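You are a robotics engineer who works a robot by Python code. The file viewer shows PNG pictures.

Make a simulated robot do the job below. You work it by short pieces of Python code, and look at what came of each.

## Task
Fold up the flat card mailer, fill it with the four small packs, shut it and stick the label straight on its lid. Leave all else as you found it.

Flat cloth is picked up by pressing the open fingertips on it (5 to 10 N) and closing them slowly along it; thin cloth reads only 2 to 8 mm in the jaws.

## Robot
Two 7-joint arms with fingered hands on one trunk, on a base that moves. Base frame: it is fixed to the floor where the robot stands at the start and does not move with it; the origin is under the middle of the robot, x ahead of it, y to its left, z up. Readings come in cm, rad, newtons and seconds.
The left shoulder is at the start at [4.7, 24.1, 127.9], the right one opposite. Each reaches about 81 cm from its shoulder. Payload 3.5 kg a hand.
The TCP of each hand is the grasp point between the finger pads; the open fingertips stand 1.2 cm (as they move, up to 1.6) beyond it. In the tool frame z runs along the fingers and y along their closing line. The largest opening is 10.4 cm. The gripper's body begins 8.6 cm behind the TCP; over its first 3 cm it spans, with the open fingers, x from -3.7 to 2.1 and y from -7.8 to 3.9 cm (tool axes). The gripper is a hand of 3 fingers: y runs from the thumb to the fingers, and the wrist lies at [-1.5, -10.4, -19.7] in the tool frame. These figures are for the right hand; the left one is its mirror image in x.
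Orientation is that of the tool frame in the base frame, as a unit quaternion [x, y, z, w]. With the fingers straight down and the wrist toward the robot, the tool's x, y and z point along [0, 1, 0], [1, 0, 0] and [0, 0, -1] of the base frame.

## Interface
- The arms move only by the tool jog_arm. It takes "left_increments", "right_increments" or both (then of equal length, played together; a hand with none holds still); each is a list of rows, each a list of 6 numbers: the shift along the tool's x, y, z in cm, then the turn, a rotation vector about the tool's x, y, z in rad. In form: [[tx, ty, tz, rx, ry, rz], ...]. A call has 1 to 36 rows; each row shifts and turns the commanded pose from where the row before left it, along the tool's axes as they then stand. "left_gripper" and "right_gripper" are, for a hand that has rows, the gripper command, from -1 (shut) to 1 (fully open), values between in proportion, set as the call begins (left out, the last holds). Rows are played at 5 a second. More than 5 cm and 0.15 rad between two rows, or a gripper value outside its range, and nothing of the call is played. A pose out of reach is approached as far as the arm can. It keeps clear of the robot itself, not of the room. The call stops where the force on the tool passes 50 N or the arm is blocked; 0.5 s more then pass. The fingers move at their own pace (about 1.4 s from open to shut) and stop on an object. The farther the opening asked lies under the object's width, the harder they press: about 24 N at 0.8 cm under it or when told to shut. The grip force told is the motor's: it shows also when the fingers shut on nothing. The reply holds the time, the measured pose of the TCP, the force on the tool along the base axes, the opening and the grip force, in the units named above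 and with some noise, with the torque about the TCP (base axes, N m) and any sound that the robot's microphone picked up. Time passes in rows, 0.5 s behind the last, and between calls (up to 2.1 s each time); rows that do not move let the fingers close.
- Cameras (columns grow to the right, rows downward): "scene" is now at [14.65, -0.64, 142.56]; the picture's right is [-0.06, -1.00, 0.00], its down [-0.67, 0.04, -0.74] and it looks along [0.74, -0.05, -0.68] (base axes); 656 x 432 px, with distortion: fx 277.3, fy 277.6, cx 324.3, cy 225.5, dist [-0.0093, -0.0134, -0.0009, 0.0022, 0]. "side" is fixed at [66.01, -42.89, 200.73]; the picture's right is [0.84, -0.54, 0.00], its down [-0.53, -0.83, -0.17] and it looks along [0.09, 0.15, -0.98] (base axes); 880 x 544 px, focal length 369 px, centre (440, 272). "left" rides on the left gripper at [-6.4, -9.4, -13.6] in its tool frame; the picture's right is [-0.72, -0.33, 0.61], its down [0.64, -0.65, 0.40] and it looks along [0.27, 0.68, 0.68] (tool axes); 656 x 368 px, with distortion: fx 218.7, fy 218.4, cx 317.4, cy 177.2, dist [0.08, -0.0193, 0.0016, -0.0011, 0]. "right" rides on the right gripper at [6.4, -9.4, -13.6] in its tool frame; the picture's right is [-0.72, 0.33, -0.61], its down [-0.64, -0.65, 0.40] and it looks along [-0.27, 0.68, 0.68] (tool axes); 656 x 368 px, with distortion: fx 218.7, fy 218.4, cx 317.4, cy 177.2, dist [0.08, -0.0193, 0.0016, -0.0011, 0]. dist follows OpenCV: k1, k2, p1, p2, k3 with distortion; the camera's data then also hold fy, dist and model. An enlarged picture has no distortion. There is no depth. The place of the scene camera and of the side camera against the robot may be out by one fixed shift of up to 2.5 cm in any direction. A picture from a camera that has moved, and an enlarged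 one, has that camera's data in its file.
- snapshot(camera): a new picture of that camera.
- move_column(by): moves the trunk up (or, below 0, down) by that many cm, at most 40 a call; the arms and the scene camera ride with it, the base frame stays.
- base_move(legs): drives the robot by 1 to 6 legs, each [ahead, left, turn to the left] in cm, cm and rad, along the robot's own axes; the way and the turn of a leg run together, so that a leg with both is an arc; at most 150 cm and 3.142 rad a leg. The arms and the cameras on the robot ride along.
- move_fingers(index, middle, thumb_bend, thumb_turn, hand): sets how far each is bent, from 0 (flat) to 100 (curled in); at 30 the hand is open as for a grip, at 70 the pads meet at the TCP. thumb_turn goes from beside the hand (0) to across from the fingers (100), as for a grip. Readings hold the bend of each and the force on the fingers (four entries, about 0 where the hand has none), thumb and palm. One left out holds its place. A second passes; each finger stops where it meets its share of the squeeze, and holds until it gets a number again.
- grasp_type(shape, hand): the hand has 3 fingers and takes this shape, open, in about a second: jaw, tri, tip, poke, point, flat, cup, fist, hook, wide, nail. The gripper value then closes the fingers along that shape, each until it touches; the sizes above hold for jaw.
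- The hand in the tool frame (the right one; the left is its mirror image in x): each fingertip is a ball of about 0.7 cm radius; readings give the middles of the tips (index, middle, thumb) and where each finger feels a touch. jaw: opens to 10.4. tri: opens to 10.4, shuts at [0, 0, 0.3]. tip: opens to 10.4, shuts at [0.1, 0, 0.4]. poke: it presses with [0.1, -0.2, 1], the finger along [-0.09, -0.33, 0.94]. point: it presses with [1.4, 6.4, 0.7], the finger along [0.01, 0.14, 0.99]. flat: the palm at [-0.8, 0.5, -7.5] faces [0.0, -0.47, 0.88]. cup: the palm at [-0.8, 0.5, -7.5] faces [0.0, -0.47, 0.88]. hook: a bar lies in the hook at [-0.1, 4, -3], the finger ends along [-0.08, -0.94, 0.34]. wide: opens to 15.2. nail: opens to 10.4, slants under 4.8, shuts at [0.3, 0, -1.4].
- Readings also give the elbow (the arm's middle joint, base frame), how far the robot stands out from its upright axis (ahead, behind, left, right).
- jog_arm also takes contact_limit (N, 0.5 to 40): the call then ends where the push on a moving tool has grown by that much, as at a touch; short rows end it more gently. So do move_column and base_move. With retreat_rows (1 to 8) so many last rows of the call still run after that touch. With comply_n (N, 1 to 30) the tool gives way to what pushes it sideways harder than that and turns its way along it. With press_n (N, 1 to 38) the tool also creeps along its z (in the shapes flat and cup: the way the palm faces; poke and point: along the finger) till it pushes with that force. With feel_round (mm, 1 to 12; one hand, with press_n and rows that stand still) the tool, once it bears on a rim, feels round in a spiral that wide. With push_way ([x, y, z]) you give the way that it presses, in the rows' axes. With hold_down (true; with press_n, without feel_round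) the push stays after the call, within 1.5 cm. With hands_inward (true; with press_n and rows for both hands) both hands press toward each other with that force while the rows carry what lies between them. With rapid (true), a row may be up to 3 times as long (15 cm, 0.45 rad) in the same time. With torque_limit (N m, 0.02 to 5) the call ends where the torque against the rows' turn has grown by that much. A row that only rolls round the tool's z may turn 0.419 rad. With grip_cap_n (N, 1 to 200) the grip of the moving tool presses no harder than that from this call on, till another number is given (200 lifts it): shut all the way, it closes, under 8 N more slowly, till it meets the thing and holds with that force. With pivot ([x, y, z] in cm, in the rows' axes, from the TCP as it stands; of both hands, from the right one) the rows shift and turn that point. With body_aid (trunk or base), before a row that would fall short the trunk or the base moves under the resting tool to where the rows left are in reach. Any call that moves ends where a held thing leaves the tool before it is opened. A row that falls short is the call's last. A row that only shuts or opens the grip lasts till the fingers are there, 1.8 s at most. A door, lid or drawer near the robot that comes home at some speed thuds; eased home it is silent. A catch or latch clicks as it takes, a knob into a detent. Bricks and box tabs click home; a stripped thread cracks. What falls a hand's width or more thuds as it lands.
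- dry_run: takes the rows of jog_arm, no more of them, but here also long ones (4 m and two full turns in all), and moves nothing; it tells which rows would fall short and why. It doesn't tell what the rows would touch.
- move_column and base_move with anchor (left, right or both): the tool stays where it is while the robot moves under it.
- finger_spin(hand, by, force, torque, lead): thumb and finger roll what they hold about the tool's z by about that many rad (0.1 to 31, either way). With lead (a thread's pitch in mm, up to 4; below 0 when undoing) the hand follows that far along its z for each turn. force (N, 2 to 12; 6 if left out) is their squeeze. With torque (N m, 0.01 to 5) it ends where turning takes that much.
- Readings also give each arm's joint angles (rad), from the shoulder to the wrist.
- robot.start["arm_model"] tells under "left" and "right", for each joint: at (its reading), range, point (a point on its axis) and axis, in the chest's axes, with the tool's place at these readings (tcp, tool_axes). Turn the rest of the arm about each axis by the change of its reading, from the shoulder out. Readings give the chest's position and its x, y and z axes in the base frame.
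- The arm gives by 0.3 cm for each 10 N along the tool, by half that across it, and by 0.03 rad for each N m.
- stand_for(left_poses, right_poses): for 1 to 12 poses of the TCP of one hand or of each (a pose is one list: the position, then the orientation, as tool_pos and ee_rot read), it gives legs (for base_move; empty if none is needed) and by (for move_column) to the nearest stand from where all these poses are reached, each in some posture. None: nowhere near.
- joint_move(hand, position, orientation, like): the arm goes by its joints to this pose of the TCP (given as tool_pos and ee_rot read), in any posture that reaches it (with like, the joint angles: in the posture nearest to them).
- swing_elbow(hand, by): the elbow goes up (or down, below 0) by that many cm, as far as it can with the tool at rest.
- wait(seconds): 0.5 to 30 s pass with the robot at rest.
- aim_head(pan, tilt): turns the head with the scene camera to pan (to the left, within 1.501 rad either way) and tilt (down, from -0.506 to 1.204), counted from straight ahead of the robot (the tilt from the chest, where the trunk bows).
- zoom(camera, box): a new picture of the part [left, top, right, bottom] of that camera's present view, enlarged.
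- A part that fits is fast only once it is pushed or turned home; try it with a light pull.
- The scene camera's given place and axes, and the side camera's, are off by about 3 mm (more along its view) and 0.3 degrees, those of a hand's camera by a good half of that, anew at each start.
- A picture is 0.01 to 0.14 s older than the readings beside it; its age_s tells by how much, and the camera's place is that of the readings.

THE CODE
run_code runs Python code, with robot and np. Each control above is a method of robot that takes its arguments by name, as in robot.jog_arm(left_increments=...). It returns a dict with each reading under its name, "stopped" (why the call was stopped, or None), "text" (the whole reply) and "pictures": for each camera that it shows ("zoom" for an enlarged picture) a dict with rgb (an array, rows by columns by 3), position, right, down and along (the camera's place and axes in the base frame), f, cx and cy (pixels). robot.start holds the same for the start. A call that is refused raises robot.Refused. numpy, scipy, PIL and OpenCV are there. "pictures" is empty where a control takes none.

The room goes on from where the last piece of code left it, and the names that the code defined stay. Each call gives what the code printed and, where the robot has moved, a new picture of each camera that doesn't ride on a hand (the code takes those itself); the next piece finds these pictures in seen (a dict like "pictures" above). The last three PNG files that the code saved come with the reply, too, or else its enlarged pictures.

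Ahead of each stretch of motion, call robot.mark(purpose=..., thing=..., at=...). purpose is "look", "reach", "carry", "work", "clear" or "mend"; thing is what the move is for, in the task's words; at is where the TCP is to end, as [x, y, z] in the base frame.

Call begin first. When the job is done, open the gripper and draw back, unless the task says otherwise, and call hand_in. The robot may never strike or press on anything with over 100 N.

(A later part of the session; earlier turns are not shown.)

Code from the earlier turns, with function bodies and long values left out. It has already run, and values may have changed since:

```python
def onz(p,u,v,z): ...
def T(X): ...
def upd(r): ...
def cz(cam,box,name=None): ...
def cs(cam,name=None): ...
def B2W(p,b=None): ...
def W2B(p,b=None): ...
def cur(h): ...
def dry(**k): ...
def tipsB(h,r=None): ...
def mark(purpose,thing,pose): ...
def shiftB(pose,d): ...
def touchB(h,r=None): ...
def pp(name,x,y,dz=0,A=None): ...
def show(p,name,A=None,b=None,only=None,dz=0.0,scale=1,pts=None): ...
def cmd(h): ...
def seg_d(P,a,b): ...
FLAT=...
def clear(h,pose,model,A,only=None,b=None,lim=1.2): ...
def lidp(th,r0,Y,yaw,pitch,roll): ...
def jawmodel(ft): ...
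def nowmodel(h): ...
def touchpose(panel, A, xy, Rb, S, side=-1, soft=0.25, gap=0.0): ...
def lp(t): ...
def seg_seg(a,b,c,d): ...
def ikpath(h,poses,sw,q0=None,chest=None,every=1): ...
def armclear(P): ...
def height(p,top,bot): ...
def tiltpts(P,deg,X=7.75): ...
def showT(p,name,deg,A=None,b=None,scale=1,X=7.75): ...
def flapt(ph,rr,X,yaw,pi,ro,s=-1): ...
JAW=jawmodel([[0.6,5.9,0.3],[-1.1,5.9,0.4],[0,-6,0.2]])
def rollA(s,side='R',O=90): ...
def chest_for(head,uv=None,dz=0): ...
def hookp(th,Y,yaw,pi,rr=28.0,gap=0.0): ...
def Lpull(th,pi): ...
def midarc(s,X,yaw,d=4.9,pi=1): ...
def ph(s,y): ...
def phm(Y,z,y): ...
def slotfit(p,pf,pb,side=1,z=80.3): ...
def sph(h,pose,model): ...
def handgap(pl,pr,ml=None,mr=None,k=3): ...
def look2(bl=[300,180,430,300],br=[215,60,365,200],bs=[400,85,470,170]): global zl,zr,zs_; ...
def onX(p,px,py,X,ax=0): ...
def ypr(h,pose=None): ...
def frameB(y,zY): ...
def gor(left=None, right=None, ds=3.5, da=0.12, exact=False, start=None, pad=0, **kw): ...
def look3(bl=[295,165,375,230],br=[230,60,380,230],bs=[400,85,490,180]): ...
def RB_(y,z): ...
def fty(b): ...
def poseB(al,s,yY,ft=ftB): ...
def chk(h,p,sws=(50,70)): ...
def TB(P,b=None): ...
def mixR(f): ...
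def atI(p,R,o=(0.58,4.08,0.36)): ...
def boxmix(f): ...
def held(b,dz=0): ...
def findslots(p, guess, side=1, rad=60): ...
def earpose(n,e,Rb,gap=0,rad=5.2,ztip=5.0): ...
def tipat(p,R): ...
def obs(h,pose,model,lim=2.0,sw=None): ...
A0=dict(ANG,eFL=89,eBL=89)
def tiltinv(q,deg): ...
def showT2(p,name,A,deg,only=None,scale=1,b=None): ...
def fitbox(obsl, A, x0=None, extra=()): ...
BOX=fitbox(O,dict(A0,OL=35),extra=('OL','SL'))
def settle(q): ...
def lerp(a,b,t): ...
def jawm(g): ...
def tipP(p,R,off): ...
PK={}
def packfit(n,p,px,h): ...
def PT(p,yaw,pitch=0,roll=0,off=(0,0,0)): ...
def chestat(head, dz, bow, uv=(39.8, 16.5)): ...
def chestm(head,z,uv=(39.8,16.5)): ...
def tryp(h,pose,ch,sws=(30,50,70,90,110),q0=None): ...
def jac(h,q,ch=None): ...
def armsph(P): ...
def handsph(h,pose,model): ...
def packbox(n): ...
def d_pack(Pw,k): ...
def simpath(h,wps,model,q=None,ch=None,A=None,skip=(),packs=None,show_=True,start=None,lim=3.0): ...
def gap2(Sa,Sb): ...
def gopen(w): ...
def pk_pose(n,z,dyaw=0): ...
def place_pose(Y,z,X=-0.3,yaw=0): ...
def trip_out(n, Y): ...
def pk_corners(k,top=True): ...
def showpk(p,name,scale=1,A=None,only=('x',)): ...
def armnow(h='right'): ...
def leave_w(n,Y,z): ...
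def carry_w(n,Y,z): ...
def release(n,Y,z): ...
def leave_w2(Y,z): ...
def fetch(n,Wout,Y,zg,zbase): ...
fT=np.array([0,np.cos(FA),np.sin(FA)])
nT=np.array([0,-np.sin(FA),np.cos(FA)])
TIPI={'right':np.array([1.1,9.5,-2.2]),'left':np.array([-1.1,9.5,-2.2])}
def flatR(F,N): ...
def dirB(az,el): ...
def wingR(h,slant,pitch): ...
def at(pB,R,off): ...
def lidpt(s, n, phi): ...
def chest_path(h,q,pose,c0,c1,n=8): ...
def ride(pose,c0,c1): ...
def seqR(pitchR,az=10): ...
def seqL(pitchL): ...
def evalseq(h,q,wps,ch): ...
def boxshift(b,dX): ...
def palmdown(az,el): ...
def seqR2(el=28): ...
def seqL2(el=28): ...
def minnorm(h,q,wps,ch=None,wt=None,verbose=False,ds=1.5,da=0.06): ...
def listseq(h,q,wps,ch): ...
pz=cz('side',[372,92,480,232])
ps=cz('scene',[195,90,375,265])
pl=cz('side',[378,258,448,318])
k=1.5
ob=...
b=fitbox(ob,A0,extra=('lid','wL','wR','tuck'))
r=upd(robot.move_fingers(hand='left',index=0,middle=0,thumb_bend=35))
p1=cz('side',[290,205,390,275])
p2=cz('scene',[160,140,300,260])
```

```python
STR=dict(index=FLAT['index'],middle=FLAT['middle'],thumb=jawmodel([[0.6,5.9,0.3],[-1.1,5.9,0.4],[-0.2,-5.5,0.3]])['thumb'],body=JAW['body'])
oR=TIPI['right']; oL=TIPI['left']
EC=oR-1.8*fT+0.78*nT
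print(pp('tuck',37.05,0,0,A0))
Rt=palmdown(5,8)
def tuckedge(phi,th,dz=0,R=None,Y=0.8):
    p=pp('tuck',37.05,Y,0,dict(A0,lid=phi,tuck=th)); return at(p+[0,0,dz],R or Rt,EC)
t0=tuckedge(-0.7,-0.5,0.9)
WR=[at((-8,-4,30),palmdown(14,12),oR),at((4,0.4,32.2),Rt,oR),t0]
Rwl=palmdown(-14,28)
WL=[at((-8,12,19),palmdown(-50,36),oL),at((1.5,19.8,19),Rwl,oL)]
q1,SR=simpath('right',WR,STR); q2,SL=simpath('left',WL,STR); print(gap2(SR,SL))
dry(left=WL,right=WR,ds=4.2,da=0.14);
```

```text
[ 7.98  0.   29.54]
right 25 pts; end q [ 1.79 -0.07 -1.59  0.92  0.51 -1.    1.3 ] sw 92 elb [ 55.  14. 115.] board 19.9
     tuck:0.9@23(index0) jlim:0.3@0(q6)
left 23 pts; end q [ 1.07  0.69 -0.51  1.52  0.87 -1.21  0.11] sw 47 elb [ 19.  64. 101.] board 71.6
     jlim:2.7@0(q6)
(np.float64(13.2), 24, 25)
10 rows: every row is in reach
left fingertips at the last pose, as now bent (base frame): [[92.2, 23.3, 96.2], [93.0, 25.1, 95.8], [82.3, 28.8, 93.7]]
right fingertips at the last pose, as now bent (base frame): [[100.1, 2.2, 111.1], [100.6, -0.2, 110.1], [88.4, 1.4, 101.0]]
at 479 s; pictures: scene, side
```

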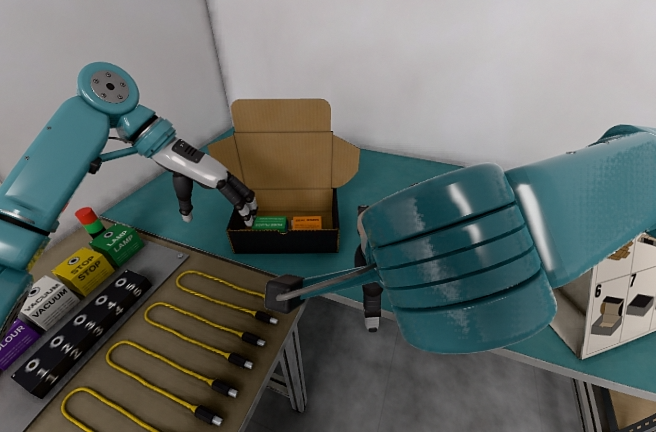

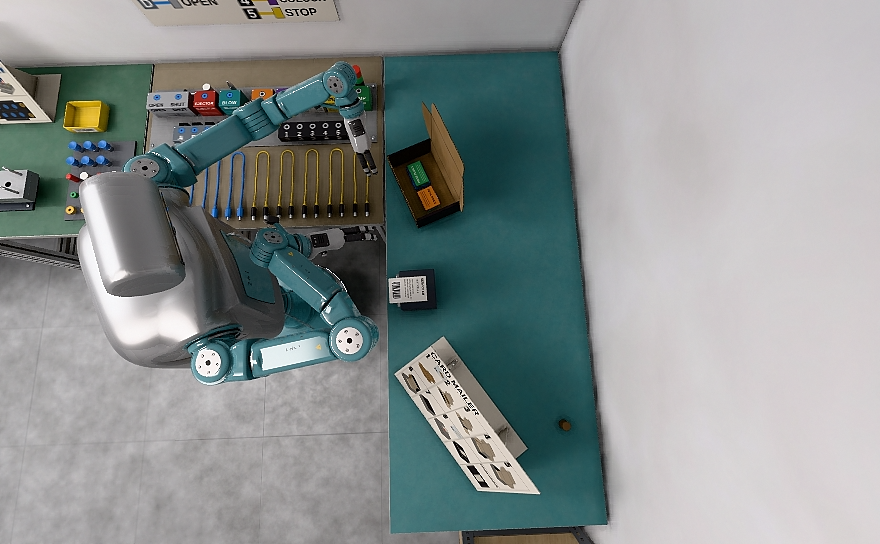

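```python
mark('reach','mailer tuck',t0)
r=gor(left=WL,right=WR,ds=4.2,da=0.14,grip_cap_n=60); armnow()
print(r['right_fingertips'],r['right_bend'],r['left_fingertips'],r['left_bend']); print(tipsB('right'),tipsB('left'))
p1=cs('left'); show(p1,'a.png',A0,only=['tuck','lid','wL'],scale=1.5)
p2=cs('right'); show(p2,'b.png',A0,only=['tuck','lid','wL'],scale=1.5)
pz=cz('side',[372,92,480,232]); show(pz,'c.png',A0,only=['tuck'],scale=1.3)
```

```text
t 481.3 stopped: None
  >> left joints allow a turn about the tool's z of: [1.222, -1.745]
  >> right joints allow a turn about the tool's z of: [0.524, -0.698]
  L B [-6.82 23.08 14.9 ] F [-0.1  -0.02  0.4 ] w 13.87 g 0.0 ff [0.1, 0.0, 0.0, 0.0, 0.0, 0.1] elbT [ 19.67  63.83 100.67]
  R B [ 2.56 -0.69 24.04] F [0.1  0.02 0.2 ] w 13.92 g 0.1 ff [0.0, 0.1, 0.0, 0.0, 0.0, 0.0] elbT [ 55.4   13.38 115.65]
   arm right q [1.796, -0.061, -1.614, 0.941, 0.52, -1.002, 1.321] sw 93 elb [ 55.  13. 116.] board/disp (28.4, 29.1)
[[1.19, 9.79, -2.56], [-1.1, 10.65, -2.0], [-0.31, -5.3, 0.3]] [0.0, 0.0, 32.0, 100.0] [[-1.25, 9.73, -2.51], [1.15, 10.55, -1.98], [0.41, -5.31, 0.3]] [0.0, 0.0, 32.0, 100.0]
[[ 9.53  1.12 31.25]
 [10.76 -1.07 31.2 ]
 [-1.79 -1.39 21.07]] [[  1.66  19.68  19.27]
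 [  3.12  21.79  18.9 ]
 [-11.71  24.73  13.56]]
at 481 s; pictures: scene, side, a.png, b.png, c.png
```

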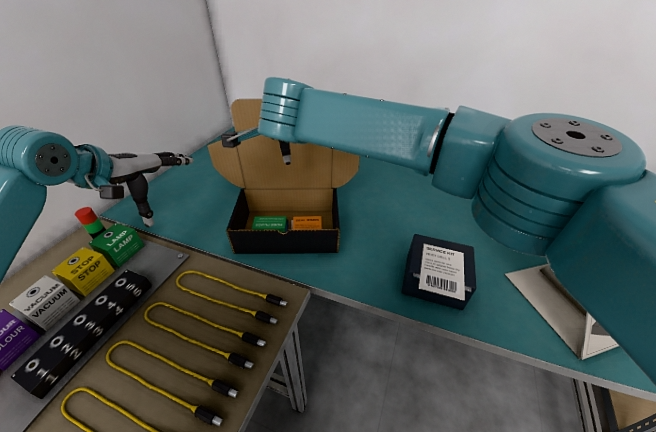

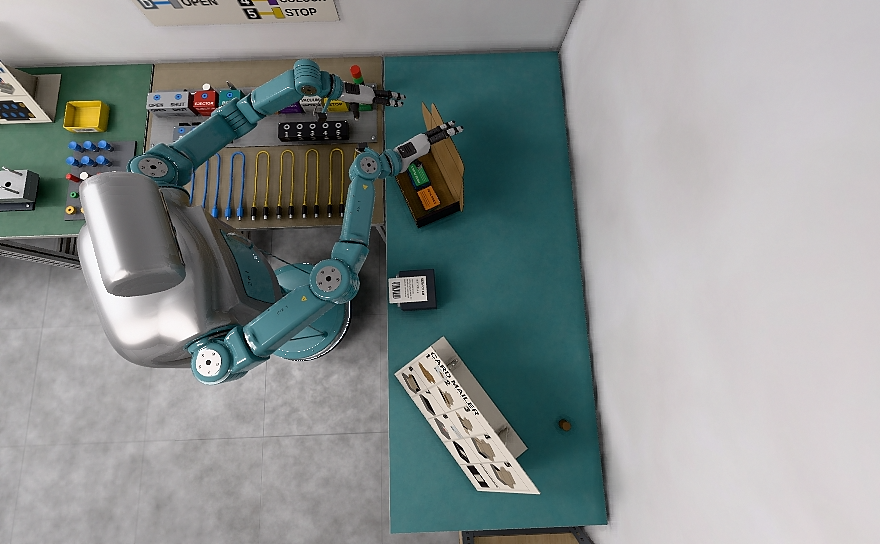

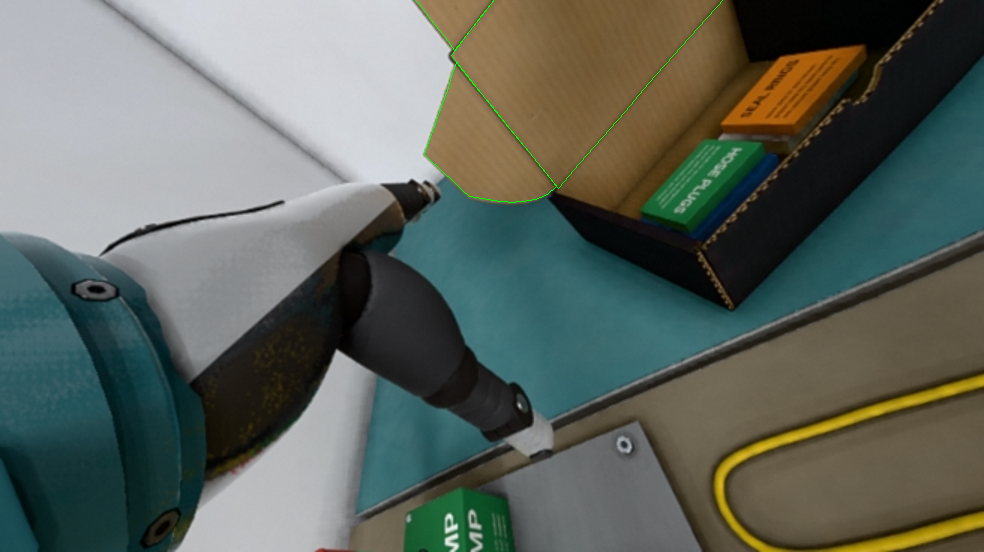

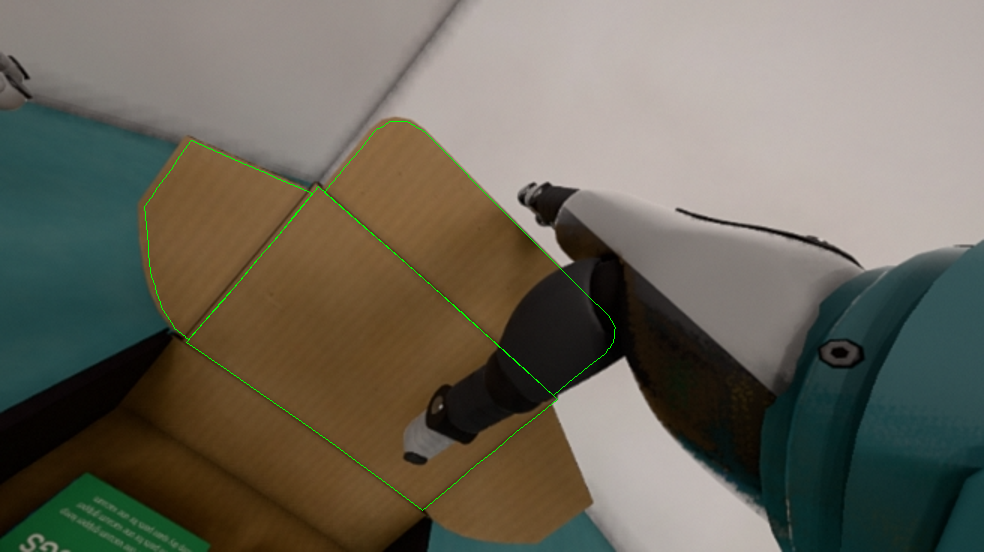

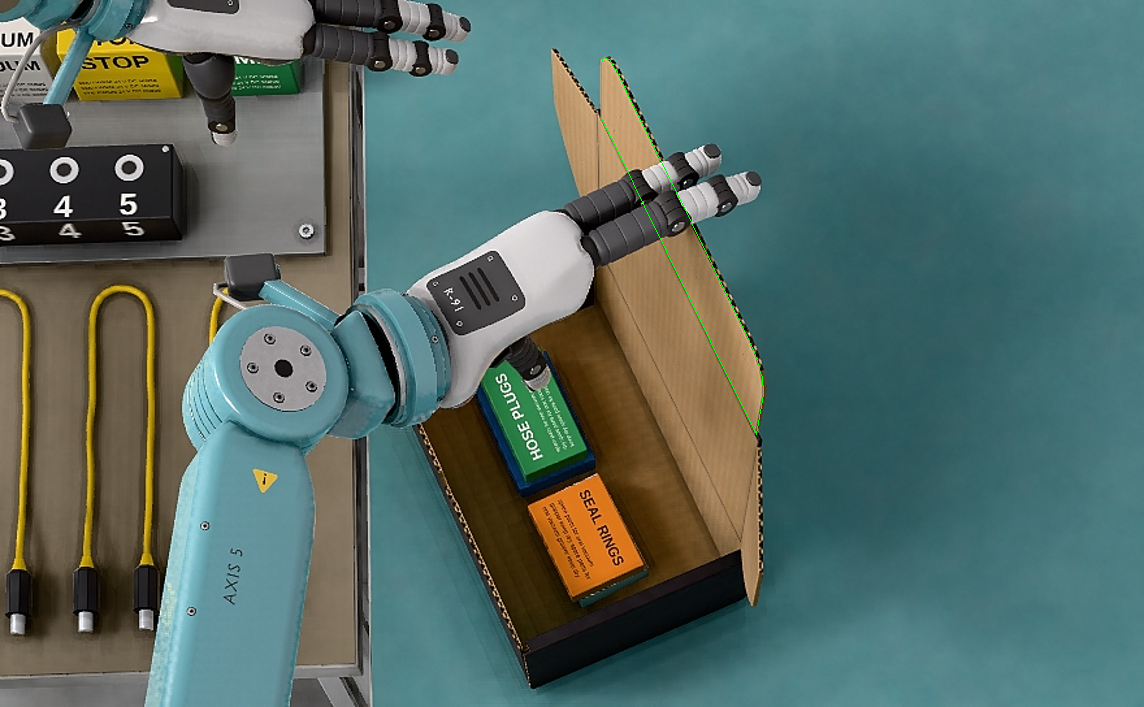

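```python
LB1=cz('scene',[395,222,490,315]); LB2=cz('side',[378,258,448,318]); show(LB1,'c.png',A0,only=['x'],scale=1.5)
c=cmd('right')
mark('work','mailer tuck',tuckedge(2,90))
r=gor(right=[shiftB(c,(0,0,-d)) for d in (0.5,0.8,1.05,1.3,1.55,1.8)],exact=True,contact_limit=2.5)
print(tipsB('right'),touchB('right'))
p2=cz('right',[220,40,460,240]); show(p2,'b.png',A0,only=['tuck','lid','wL'],scale=1.3)
```

```text
t 483.0 stopped: None
  >> right joints allow a turn about the tool's z of: [0.524, -0.698]
  L B [-6.83 23.12 14.86] F [-0.55  0.32  0.2 ] w 13.93 g 0.1 ff [0.0, 0.0, 0.1, 0.1, 0.0, 0.0] elbT [ 19.56  64.05 100.47]
  R B [ 2.96 -0.73 22.16] F [ 0.39 -0.55  1.1 ] w 14.77 g 0.1 ff [0.0, 0.5, 0.1, 0.0, 0.1, 0.0] elbT [ 55.38  13.63 114.73]
[[ 9.85  1.16 30.46]
 [11.12 -1.15 29.36]
 [-1.45 -1.35 19.14]] [None, array([ 8.14, -1.33, 29.4 ]), None]
at 483 s; pictures: scene, side, c.png, b.png
```

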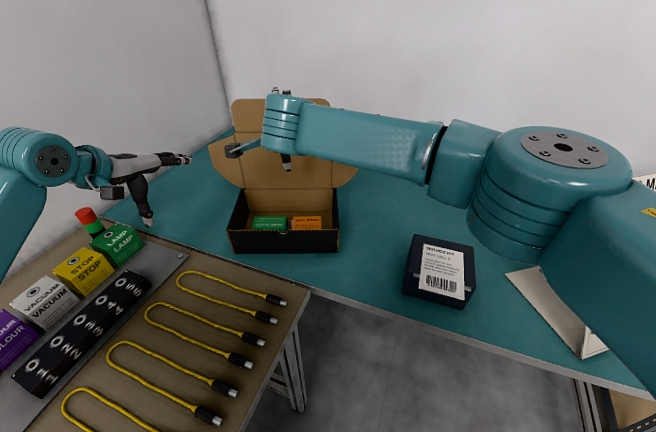

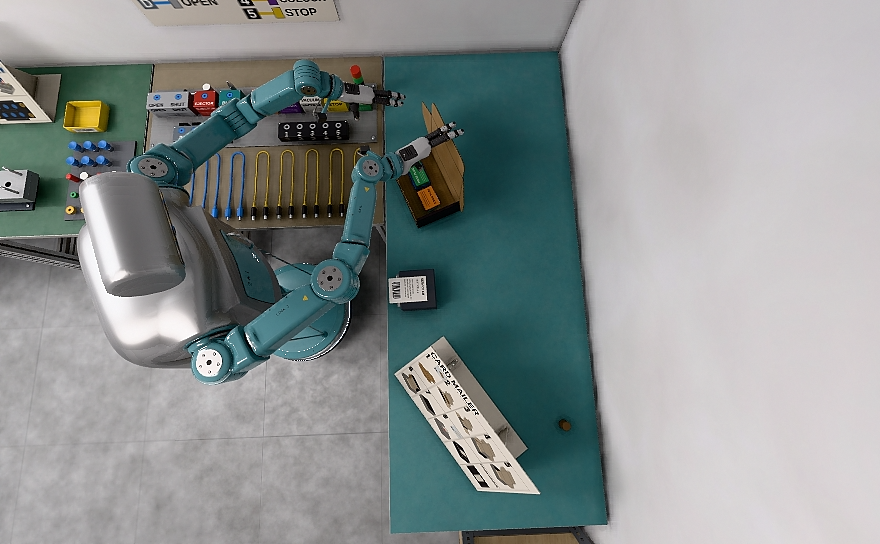

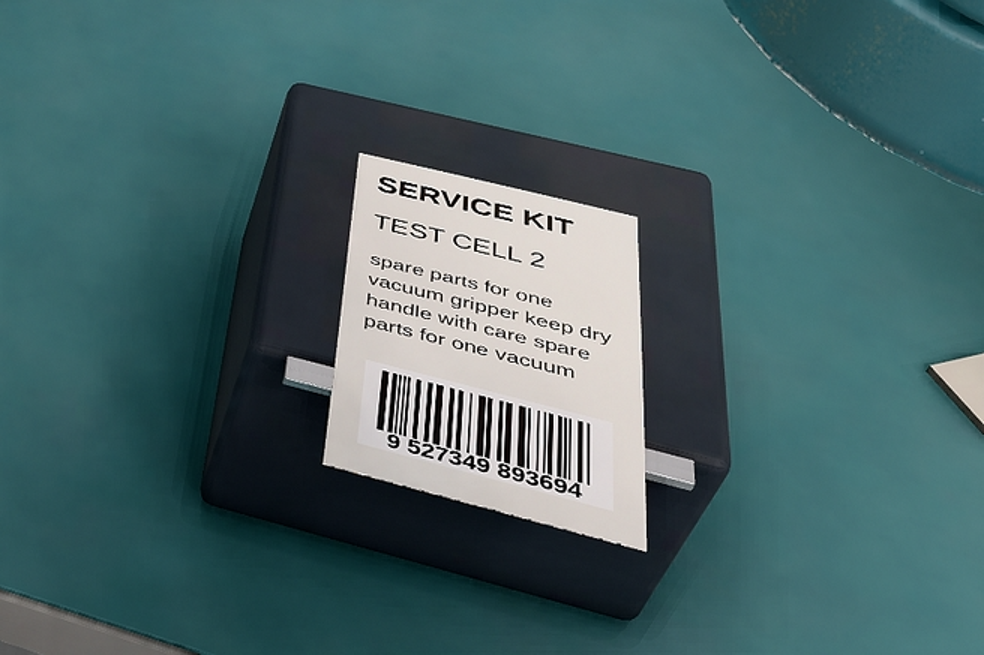

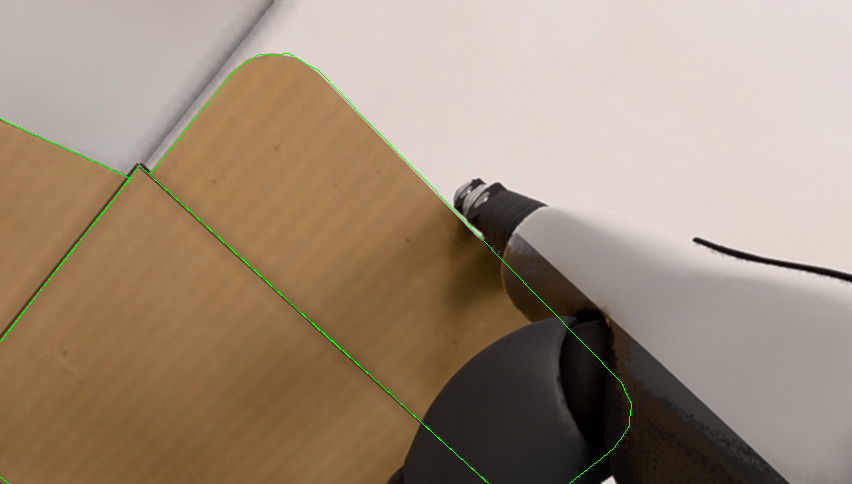

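```python
print('\n'.join(l for l in r['text'].split('\n') if l.startswith('right')))
print(W2B(cmd('right')[0]),W2B(cur('right')[0]),ypr('right'))
pz=cz('side',[405,105,475,160]); show(pz,'c.png',A0,only=['tuck'],scale=1.3)
p1=cz('left',[280,-0,656,200]); show(p1,'a.png',A0,only=['tuck','lid','wL'],scale=1.5)
```

```text
right_tool_pos: [92.98, 1.37, 102.16]
right_ee_rot: [0.704, 0.658, 0.183, 0.195]
right_wrist_force: [0.3, -0.6, 1.1]
right_torque: [0.02, -0.11, -0.02]
right_gripper_width: 14.77
right_grasp_force: 0.1
right_shape: fingers
right_bend: [0.0, 0.0, 32.0, 100.0]
right_finger forces: [0.0, 0.5, 0.1, 0.0, 0.1, 0.0]
right_fingertips: [[1.31, 10.3, -3.49], [-1.1, 10.65, -2.0], [-0.25, -5.37, 0.3]]
right_touch: [-, [-1.03, 8.11, -3.57], -]
right_joint angles: [1.763, -0.068, -1.623, 0.92, 0.482, -0.979, 1.346]
right_elbow: [53.92, -18.57, 114.73]
right joints allow a turn about the tool's z of: [0.524, -0.698]
[ 2.96 -0.71 22.31] [ 2.96 -0.73 22.16] {'x': array([-0.08,  1.  ,  0.  ]), 'y': array([0.85, 0.07, 0.52]), 'z': array([ 0.51,  0.04, -0.86])}
at 483 s; pictures: scene, side, c.png, a.png
```

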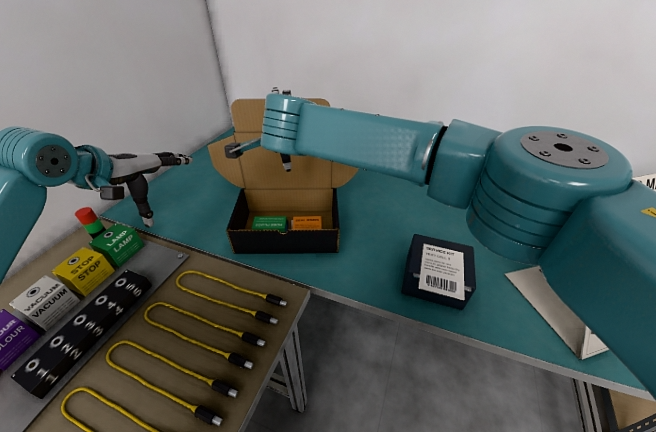

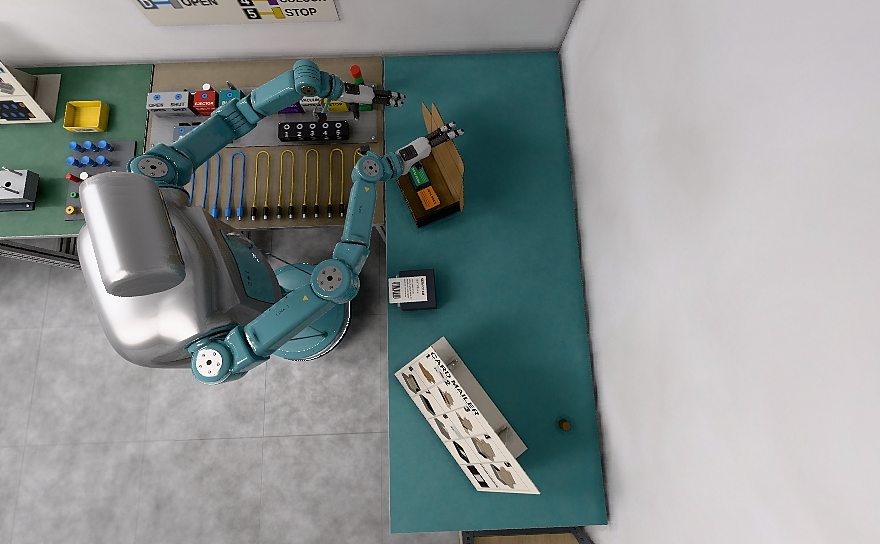

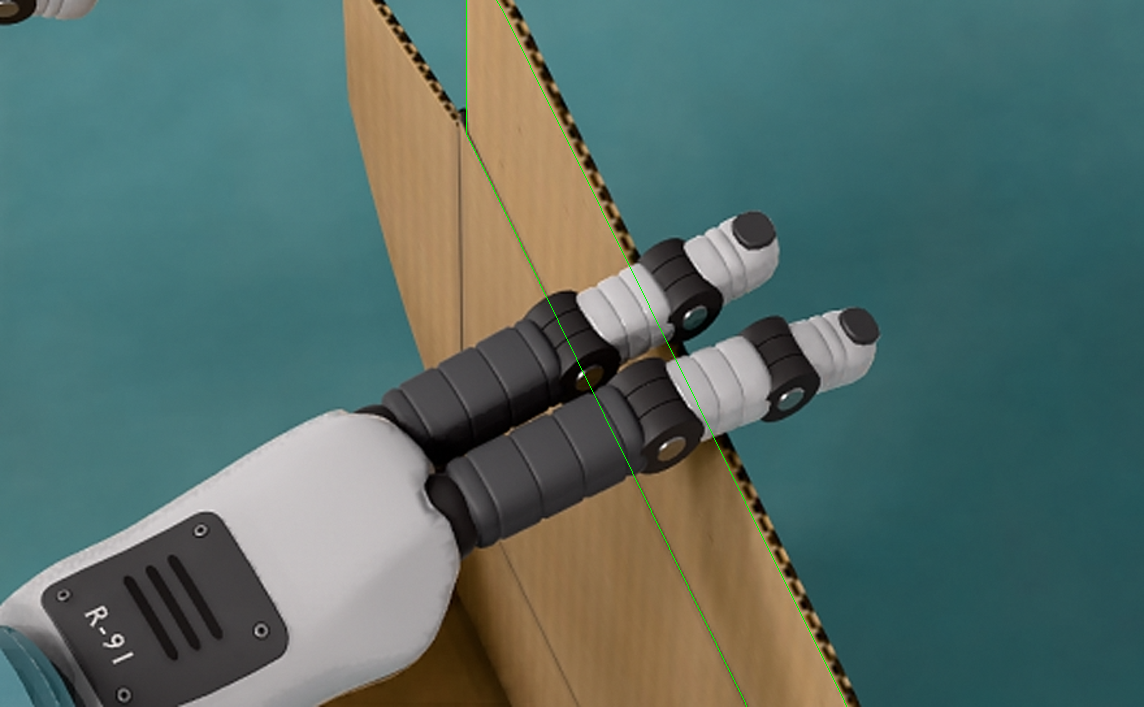

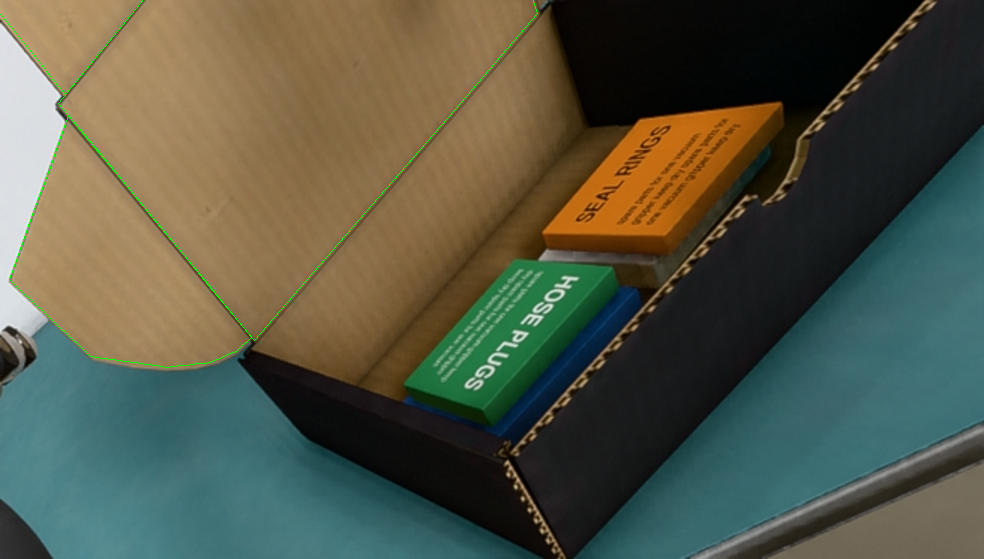

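```python
c=cmd('right'); E0=pp('tuck',37.05,0,0,A0)
def edgeoff(phi,th,d): return pp('tuck',37.05,0,0,dict(A0,lid=phi,tuck=th))-E0-[0,0,d]
offs=[(-0.1,0,-0.45),(-0.6,0,-0.75),(-1.4,0,-1.0),(-2.2,0,-1.1)]+[edgeoff(2,t,d) for t,d in ((17,0.85),(28,0.7),(40,0.6),(52,0.5),(62,0.45))]
print(np.round(offs,2))
r=gor(right=[shiftB(c,o) for o in offs],exact=True)
print(tipsB('right'),touchB('right'),r['right_fingertips'])
A1=dict(A0,lid=2,tuck=62)
pz=cz('side',[372,92,480,232]); show(pz,'c.png',A1,only=['tuck','lid','F'],scale=1.3)
p1=cs('left'); show(p1,'a.png',A1,only=['tuck','lid','wL','F'],scale=1.5)
p2=cs('right'); show(p2,'b.png',A1,only=['tuck','lid','wL'],scale=1.5)
```

```text
[[-0.1   0.   -0.45]
 [-0.6   0.   -0.75]
 [-1.4   0.   -1.  ]
 [-2.2   0.   -1.1 ]
 [-3.11  0.   -1.24]
 [-4.32  0.   -1.64]
 [-5.5   0.   -2.39]
 [-6.47  0.   -3.37]
 [-7.1   0.   -4.36]]
t 485.3 stopped: None
  >> right joints allow a turn about the tool's z of: [1.047, -1.047]
  L B [-6.87 23.12 14.91] F [ 0.02 -0.1  -0.3 ] w 13.94 g 0.0 ff [0.1, 0.1, 0.0, 0.0, 0.1, 0.1] elbT [ 19.38  64.03 100.46]
  R B [-4.31 -0.52 18.04] F [-1.21  0.62  3.3 ] w 13.24 g 1.3 ff [3.1, 0.1, 0.1, 0.0, 0.0, 0.0] elbT [ 57.29  10.53 112.58]
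[[ 2.27  1.19 24.64]
 [ 3.72 -0.9  24.74]
 [-8.56 -1.22 15.04]] [array([-0.34,  1.  , 24.79]), None, None] [[1.14, 9.19, -2.03], [-1.07, 10.31, -1.46], [-0.33, -5.23, 0.27]]
at 485 s; pictures: scene, side, c.png, a.png, b.png
```

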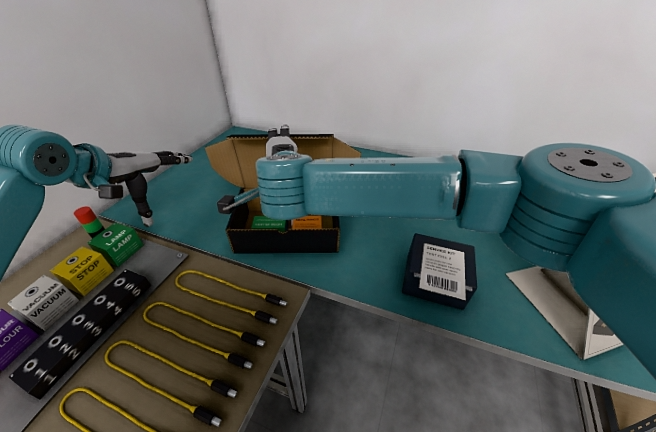

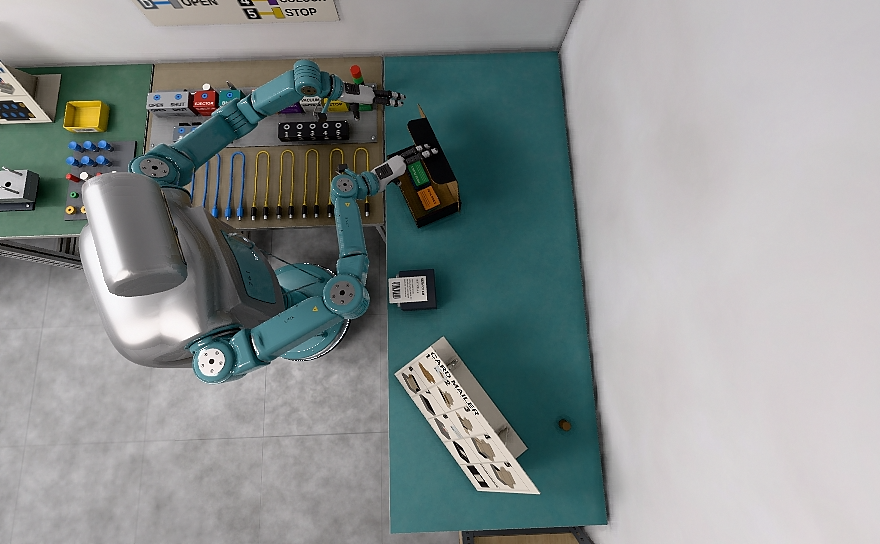

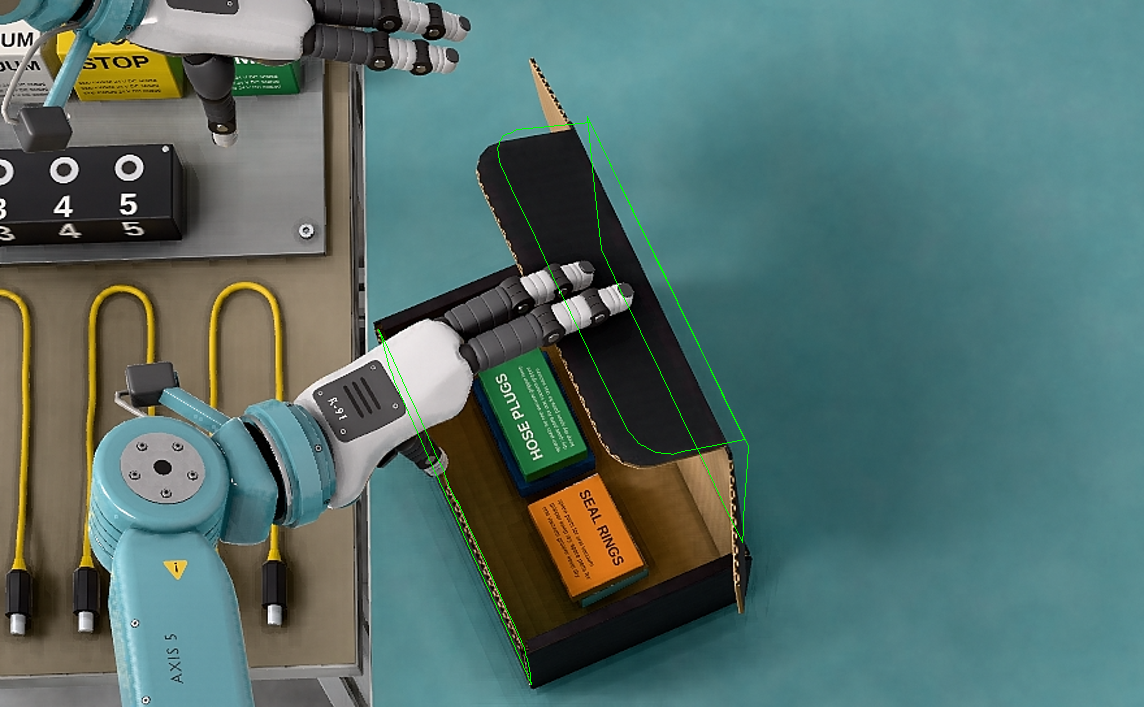

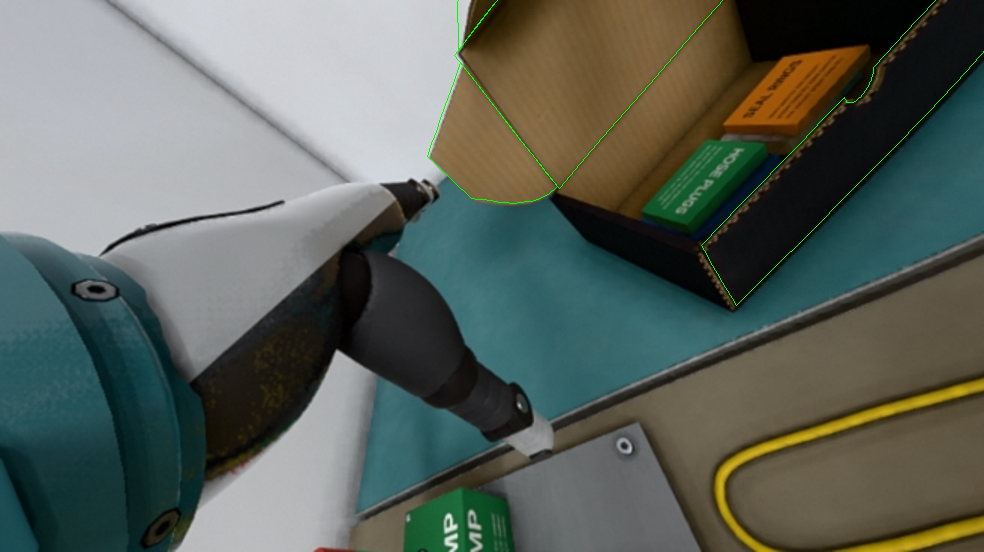

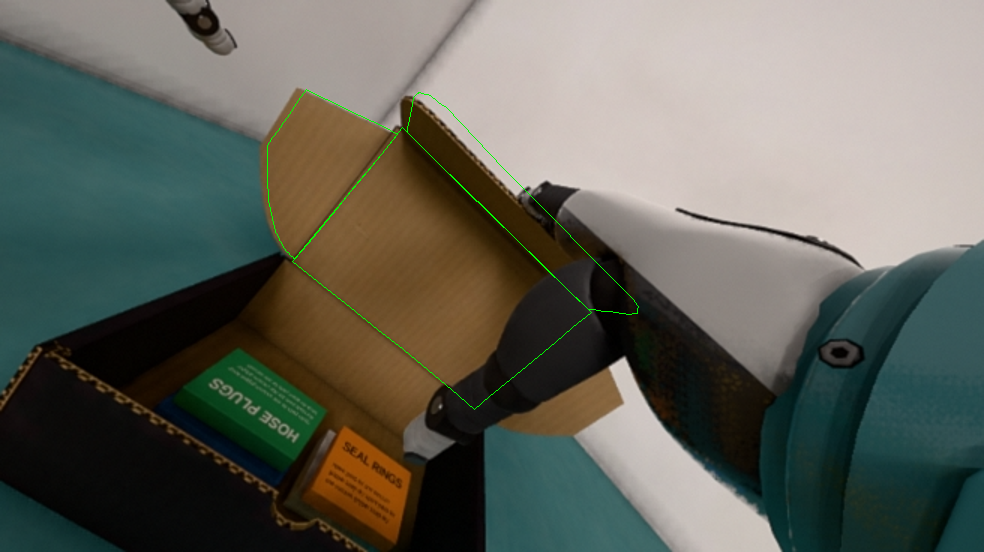

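```python
oM=np.array([-1.08,10.5,-1.75])
def tucktip(phi,th,d,el,az=5,Y=-0.9,gap=0.0,off=None):
    A=dict(A0,lid=phi,tuck=th); p=pp('tuck',30.1+d,Y,-(0.15+0.7+gap),A); return at(p,palmdown(az,el),oM if off is None else off)
print(W2B(tucktip(6,75,3.1,8)[0]),W2B(cmd('right')[0]))
seq=[(6,80,3.1,9),(6,95,3.1,11),(6,110,3.2,14),(6,123,3.3,17),(6,134,3.4,19),(6,143,3.5,21),(6,150,3.6,22)]
wps=[tucktip(*s) for s in seq]
for s,w in zip(seq,wps): print(s,W2B(w[0]).round(1),clear('right',w,STR,dict(A0,lid=s[0],tuck=s[1]),lim=1.0))
r=gor(right=wps,exact=True)
print(tipsB('right'),touchB('right'),r['right_fingertips'])
A1=dict(A0,lid=6,tuck=150)
pz=cz('side',[372,92,480,232]); show(pz,'c.png',A1,only=['tuck','lid','F'],scale=1.3)
p1=cs('left'); show(p1,'a.png',A1,only=['tuck','lid','wL','F'],scale=1.5)
p2=cs('right'); show(p2,'b.png',A1,only=['tuck','lid','wL'],scale=1.5)
```

```text
[-5.   -0.53 16.92] [-4.12 -0.72 17.84]
(6, 80, 3.1, 9) [-5.2 -0.5 16.8] index0/tuck:-0.24o middle0/tuck:0.25o
(6, 95, 3.1, 11) [-5.6 -0.6 16.3] index0/tuck:0.13o middle0/tuck:0.24o
(6, 110, 3.2, 14) [-6.  -0.6 15.8] index0/tuck:0.51o middle0/tuck:0.21o
(6, 123, 3.3, 17) [-6.2 -0.6 15.5] index0/tuck:0.80o middle0/tuck:0.15o
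(6, 134, 3.4, 19) [-6.1 -0.6 15.2] index0/tuck:1.00o middle0/tuck:0.10o
(6, 143, 3.5, 21) [-5.9 -0.6 15. ] middle0/tuck:0.05o
(6, 150, 3.6, 22) [-5.7 -0.7 14.8] middle0/tuck:0.01o
t 487.2 stopped: None
  >> right joints allow a turn about the tool's z of: [0.873, -1.571]
  L B [-7.01 23.01 14.93] F [ 1.76  0.37 -0.1 ] w 13.95 g 0.0 ff [0.1, 0.0, 0.1, 0.0, 0.0, 0.0] elbT [ 19.09  63.77 100.41]
  R B [-5.86 -0.6  15.71] F [-1.19 -0.18  8.5 ] w 14.16 g 4.2 ff [0.0, 8.0, 0.0, 0.1, 0.0, 0.0] elbT [ 57.26  11.32 113.08]
[[  2.6    0.99  21.4 ]
 [  3.85  -0.7   21.48]
 [-10.94  -1.36  13.82]] [None, array([ 4.2 , -0.81, 21.13]), None] [[0.85, 9.9, -2.8], [-0.94, 10.97, -2.53], [-0.32, -5.46, 0.23]]
at 488 s; pictures: scene, side, c.png, a.png, b.png
```

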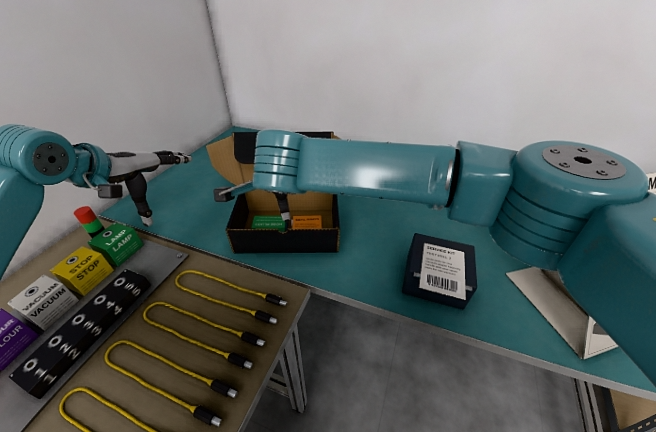

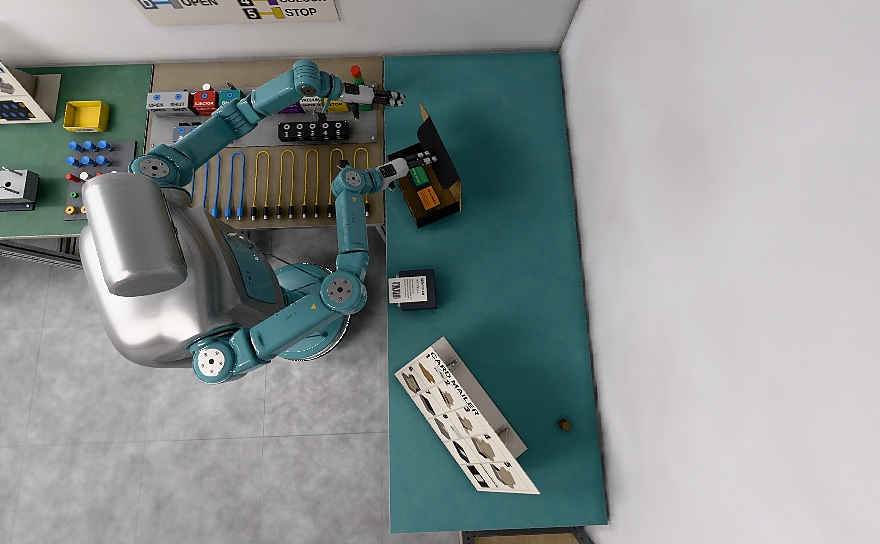

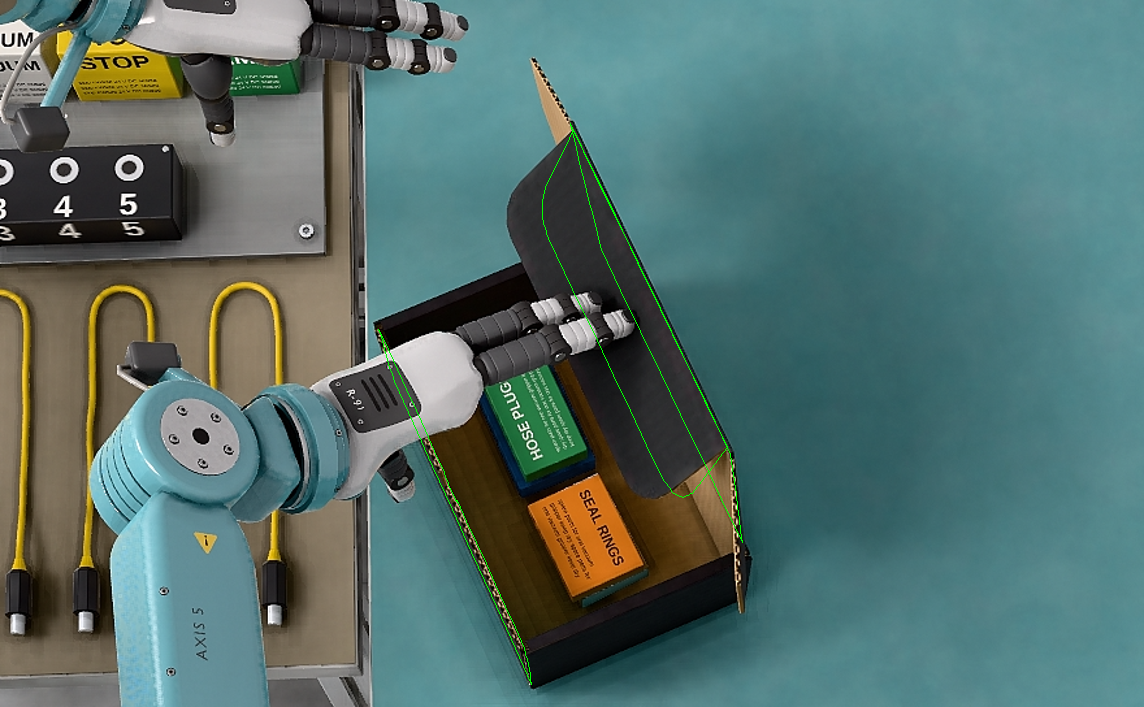

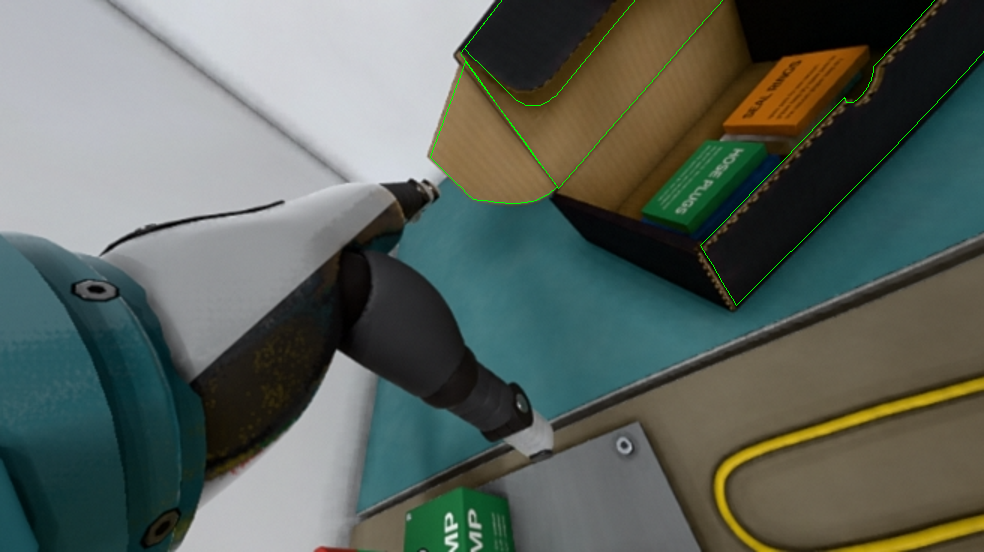

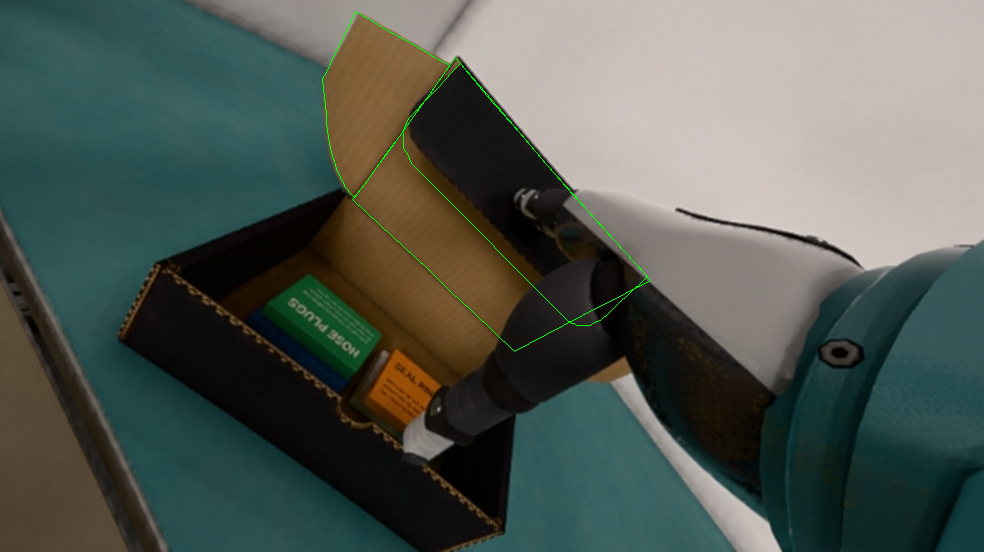

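```python
c=cmd('right')
r=gor(right=[shiftB(c,o) for o in ((0.2,0,-0.45),(0.45,0,-0.9),(0.7,0,-1.25))],exact=True)
print(tipsB('right'),touchB('right'))
A1=dict(A0,lid=6,tuck=145)
p1=cs('left'); show(p1,'a.png',A1,only=['tuck','lid','wL','F'],scale=1.5)
wps=[tucktip(6,140,3.0,21),tucktip(6,125,3.0,20),tucktip(5,110,3.0,20),tucktip(5,97,3.0,20),tucktip(4,85,3.0,20),tucktip(4,75,3.0,20,gap=0.3),at((3.4,-2.5,25.8),palmdown(7,22),oM)]
mark('clear','mailer tuck',wps[-1])
r=gor(right=wps,exact=True)
A1=dict(A0,lid=2,tuck=80)
pz=cz('side',[372,92,480,232]); show(pz,'c.png',A1,only=['tuck','lid','F'],scale=1.3)
p1=cs('left'); show(p1,'b.png',A1,only=['tuck','lid','wL','F'],scale=1.5)
```

```text
t 489.1 stopped: None
  >> right joints allow a turn about the tool's z of: [0.698, -1.571]
  L B [-6.98 23.02 14.92] F [ 0.49 -0.53  0.3 ] w 13.95 g 0.0 ff [0.0, 0.0, 0.1, 0.1, 0.1, 0.0] elbT [ 19.09  63.77 100.41]
  R B [-5.26 -0.51 14.04] F [-1.7  -0.16  4.7 ] w 14.47 g 1.8 ff [0.0, 4.4, 0.1, 0.0, 0.0, 0.0] elbT [ 56.61  11.65 111.93]
[[  3.4    1.58  19.94]
 [  4.84  -0.75  19.96]
 [-10.37  -1.27  12.24]] [None, array([ 5.17, -0.83, 19.6 ]), None]
t 491.8 stopped: None
  >> right joints allow a turn about the tool's z of: [1.047, -1.571]
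  L B [-6.91 23.06 14.98] F [-0.11 -0.62  0.2 ] w 13.95 g 0.1 ff [0.0, 0.1, 0.1, 0.0, 0.0, 0.0] elbT [ 19.09  63.77 100.41]
  R B [-6.12 -2.62 21.23] F [-0.51  0.02  0.9 ] w 13.79 g 0.1 ff [0.1, 0.0, 0.0, 0.0, 0.1, 0.1] elbT [ 57.99   8.73 116.07]
at 492 s; pictures: scene, side, a.png, c.png, b.png
```

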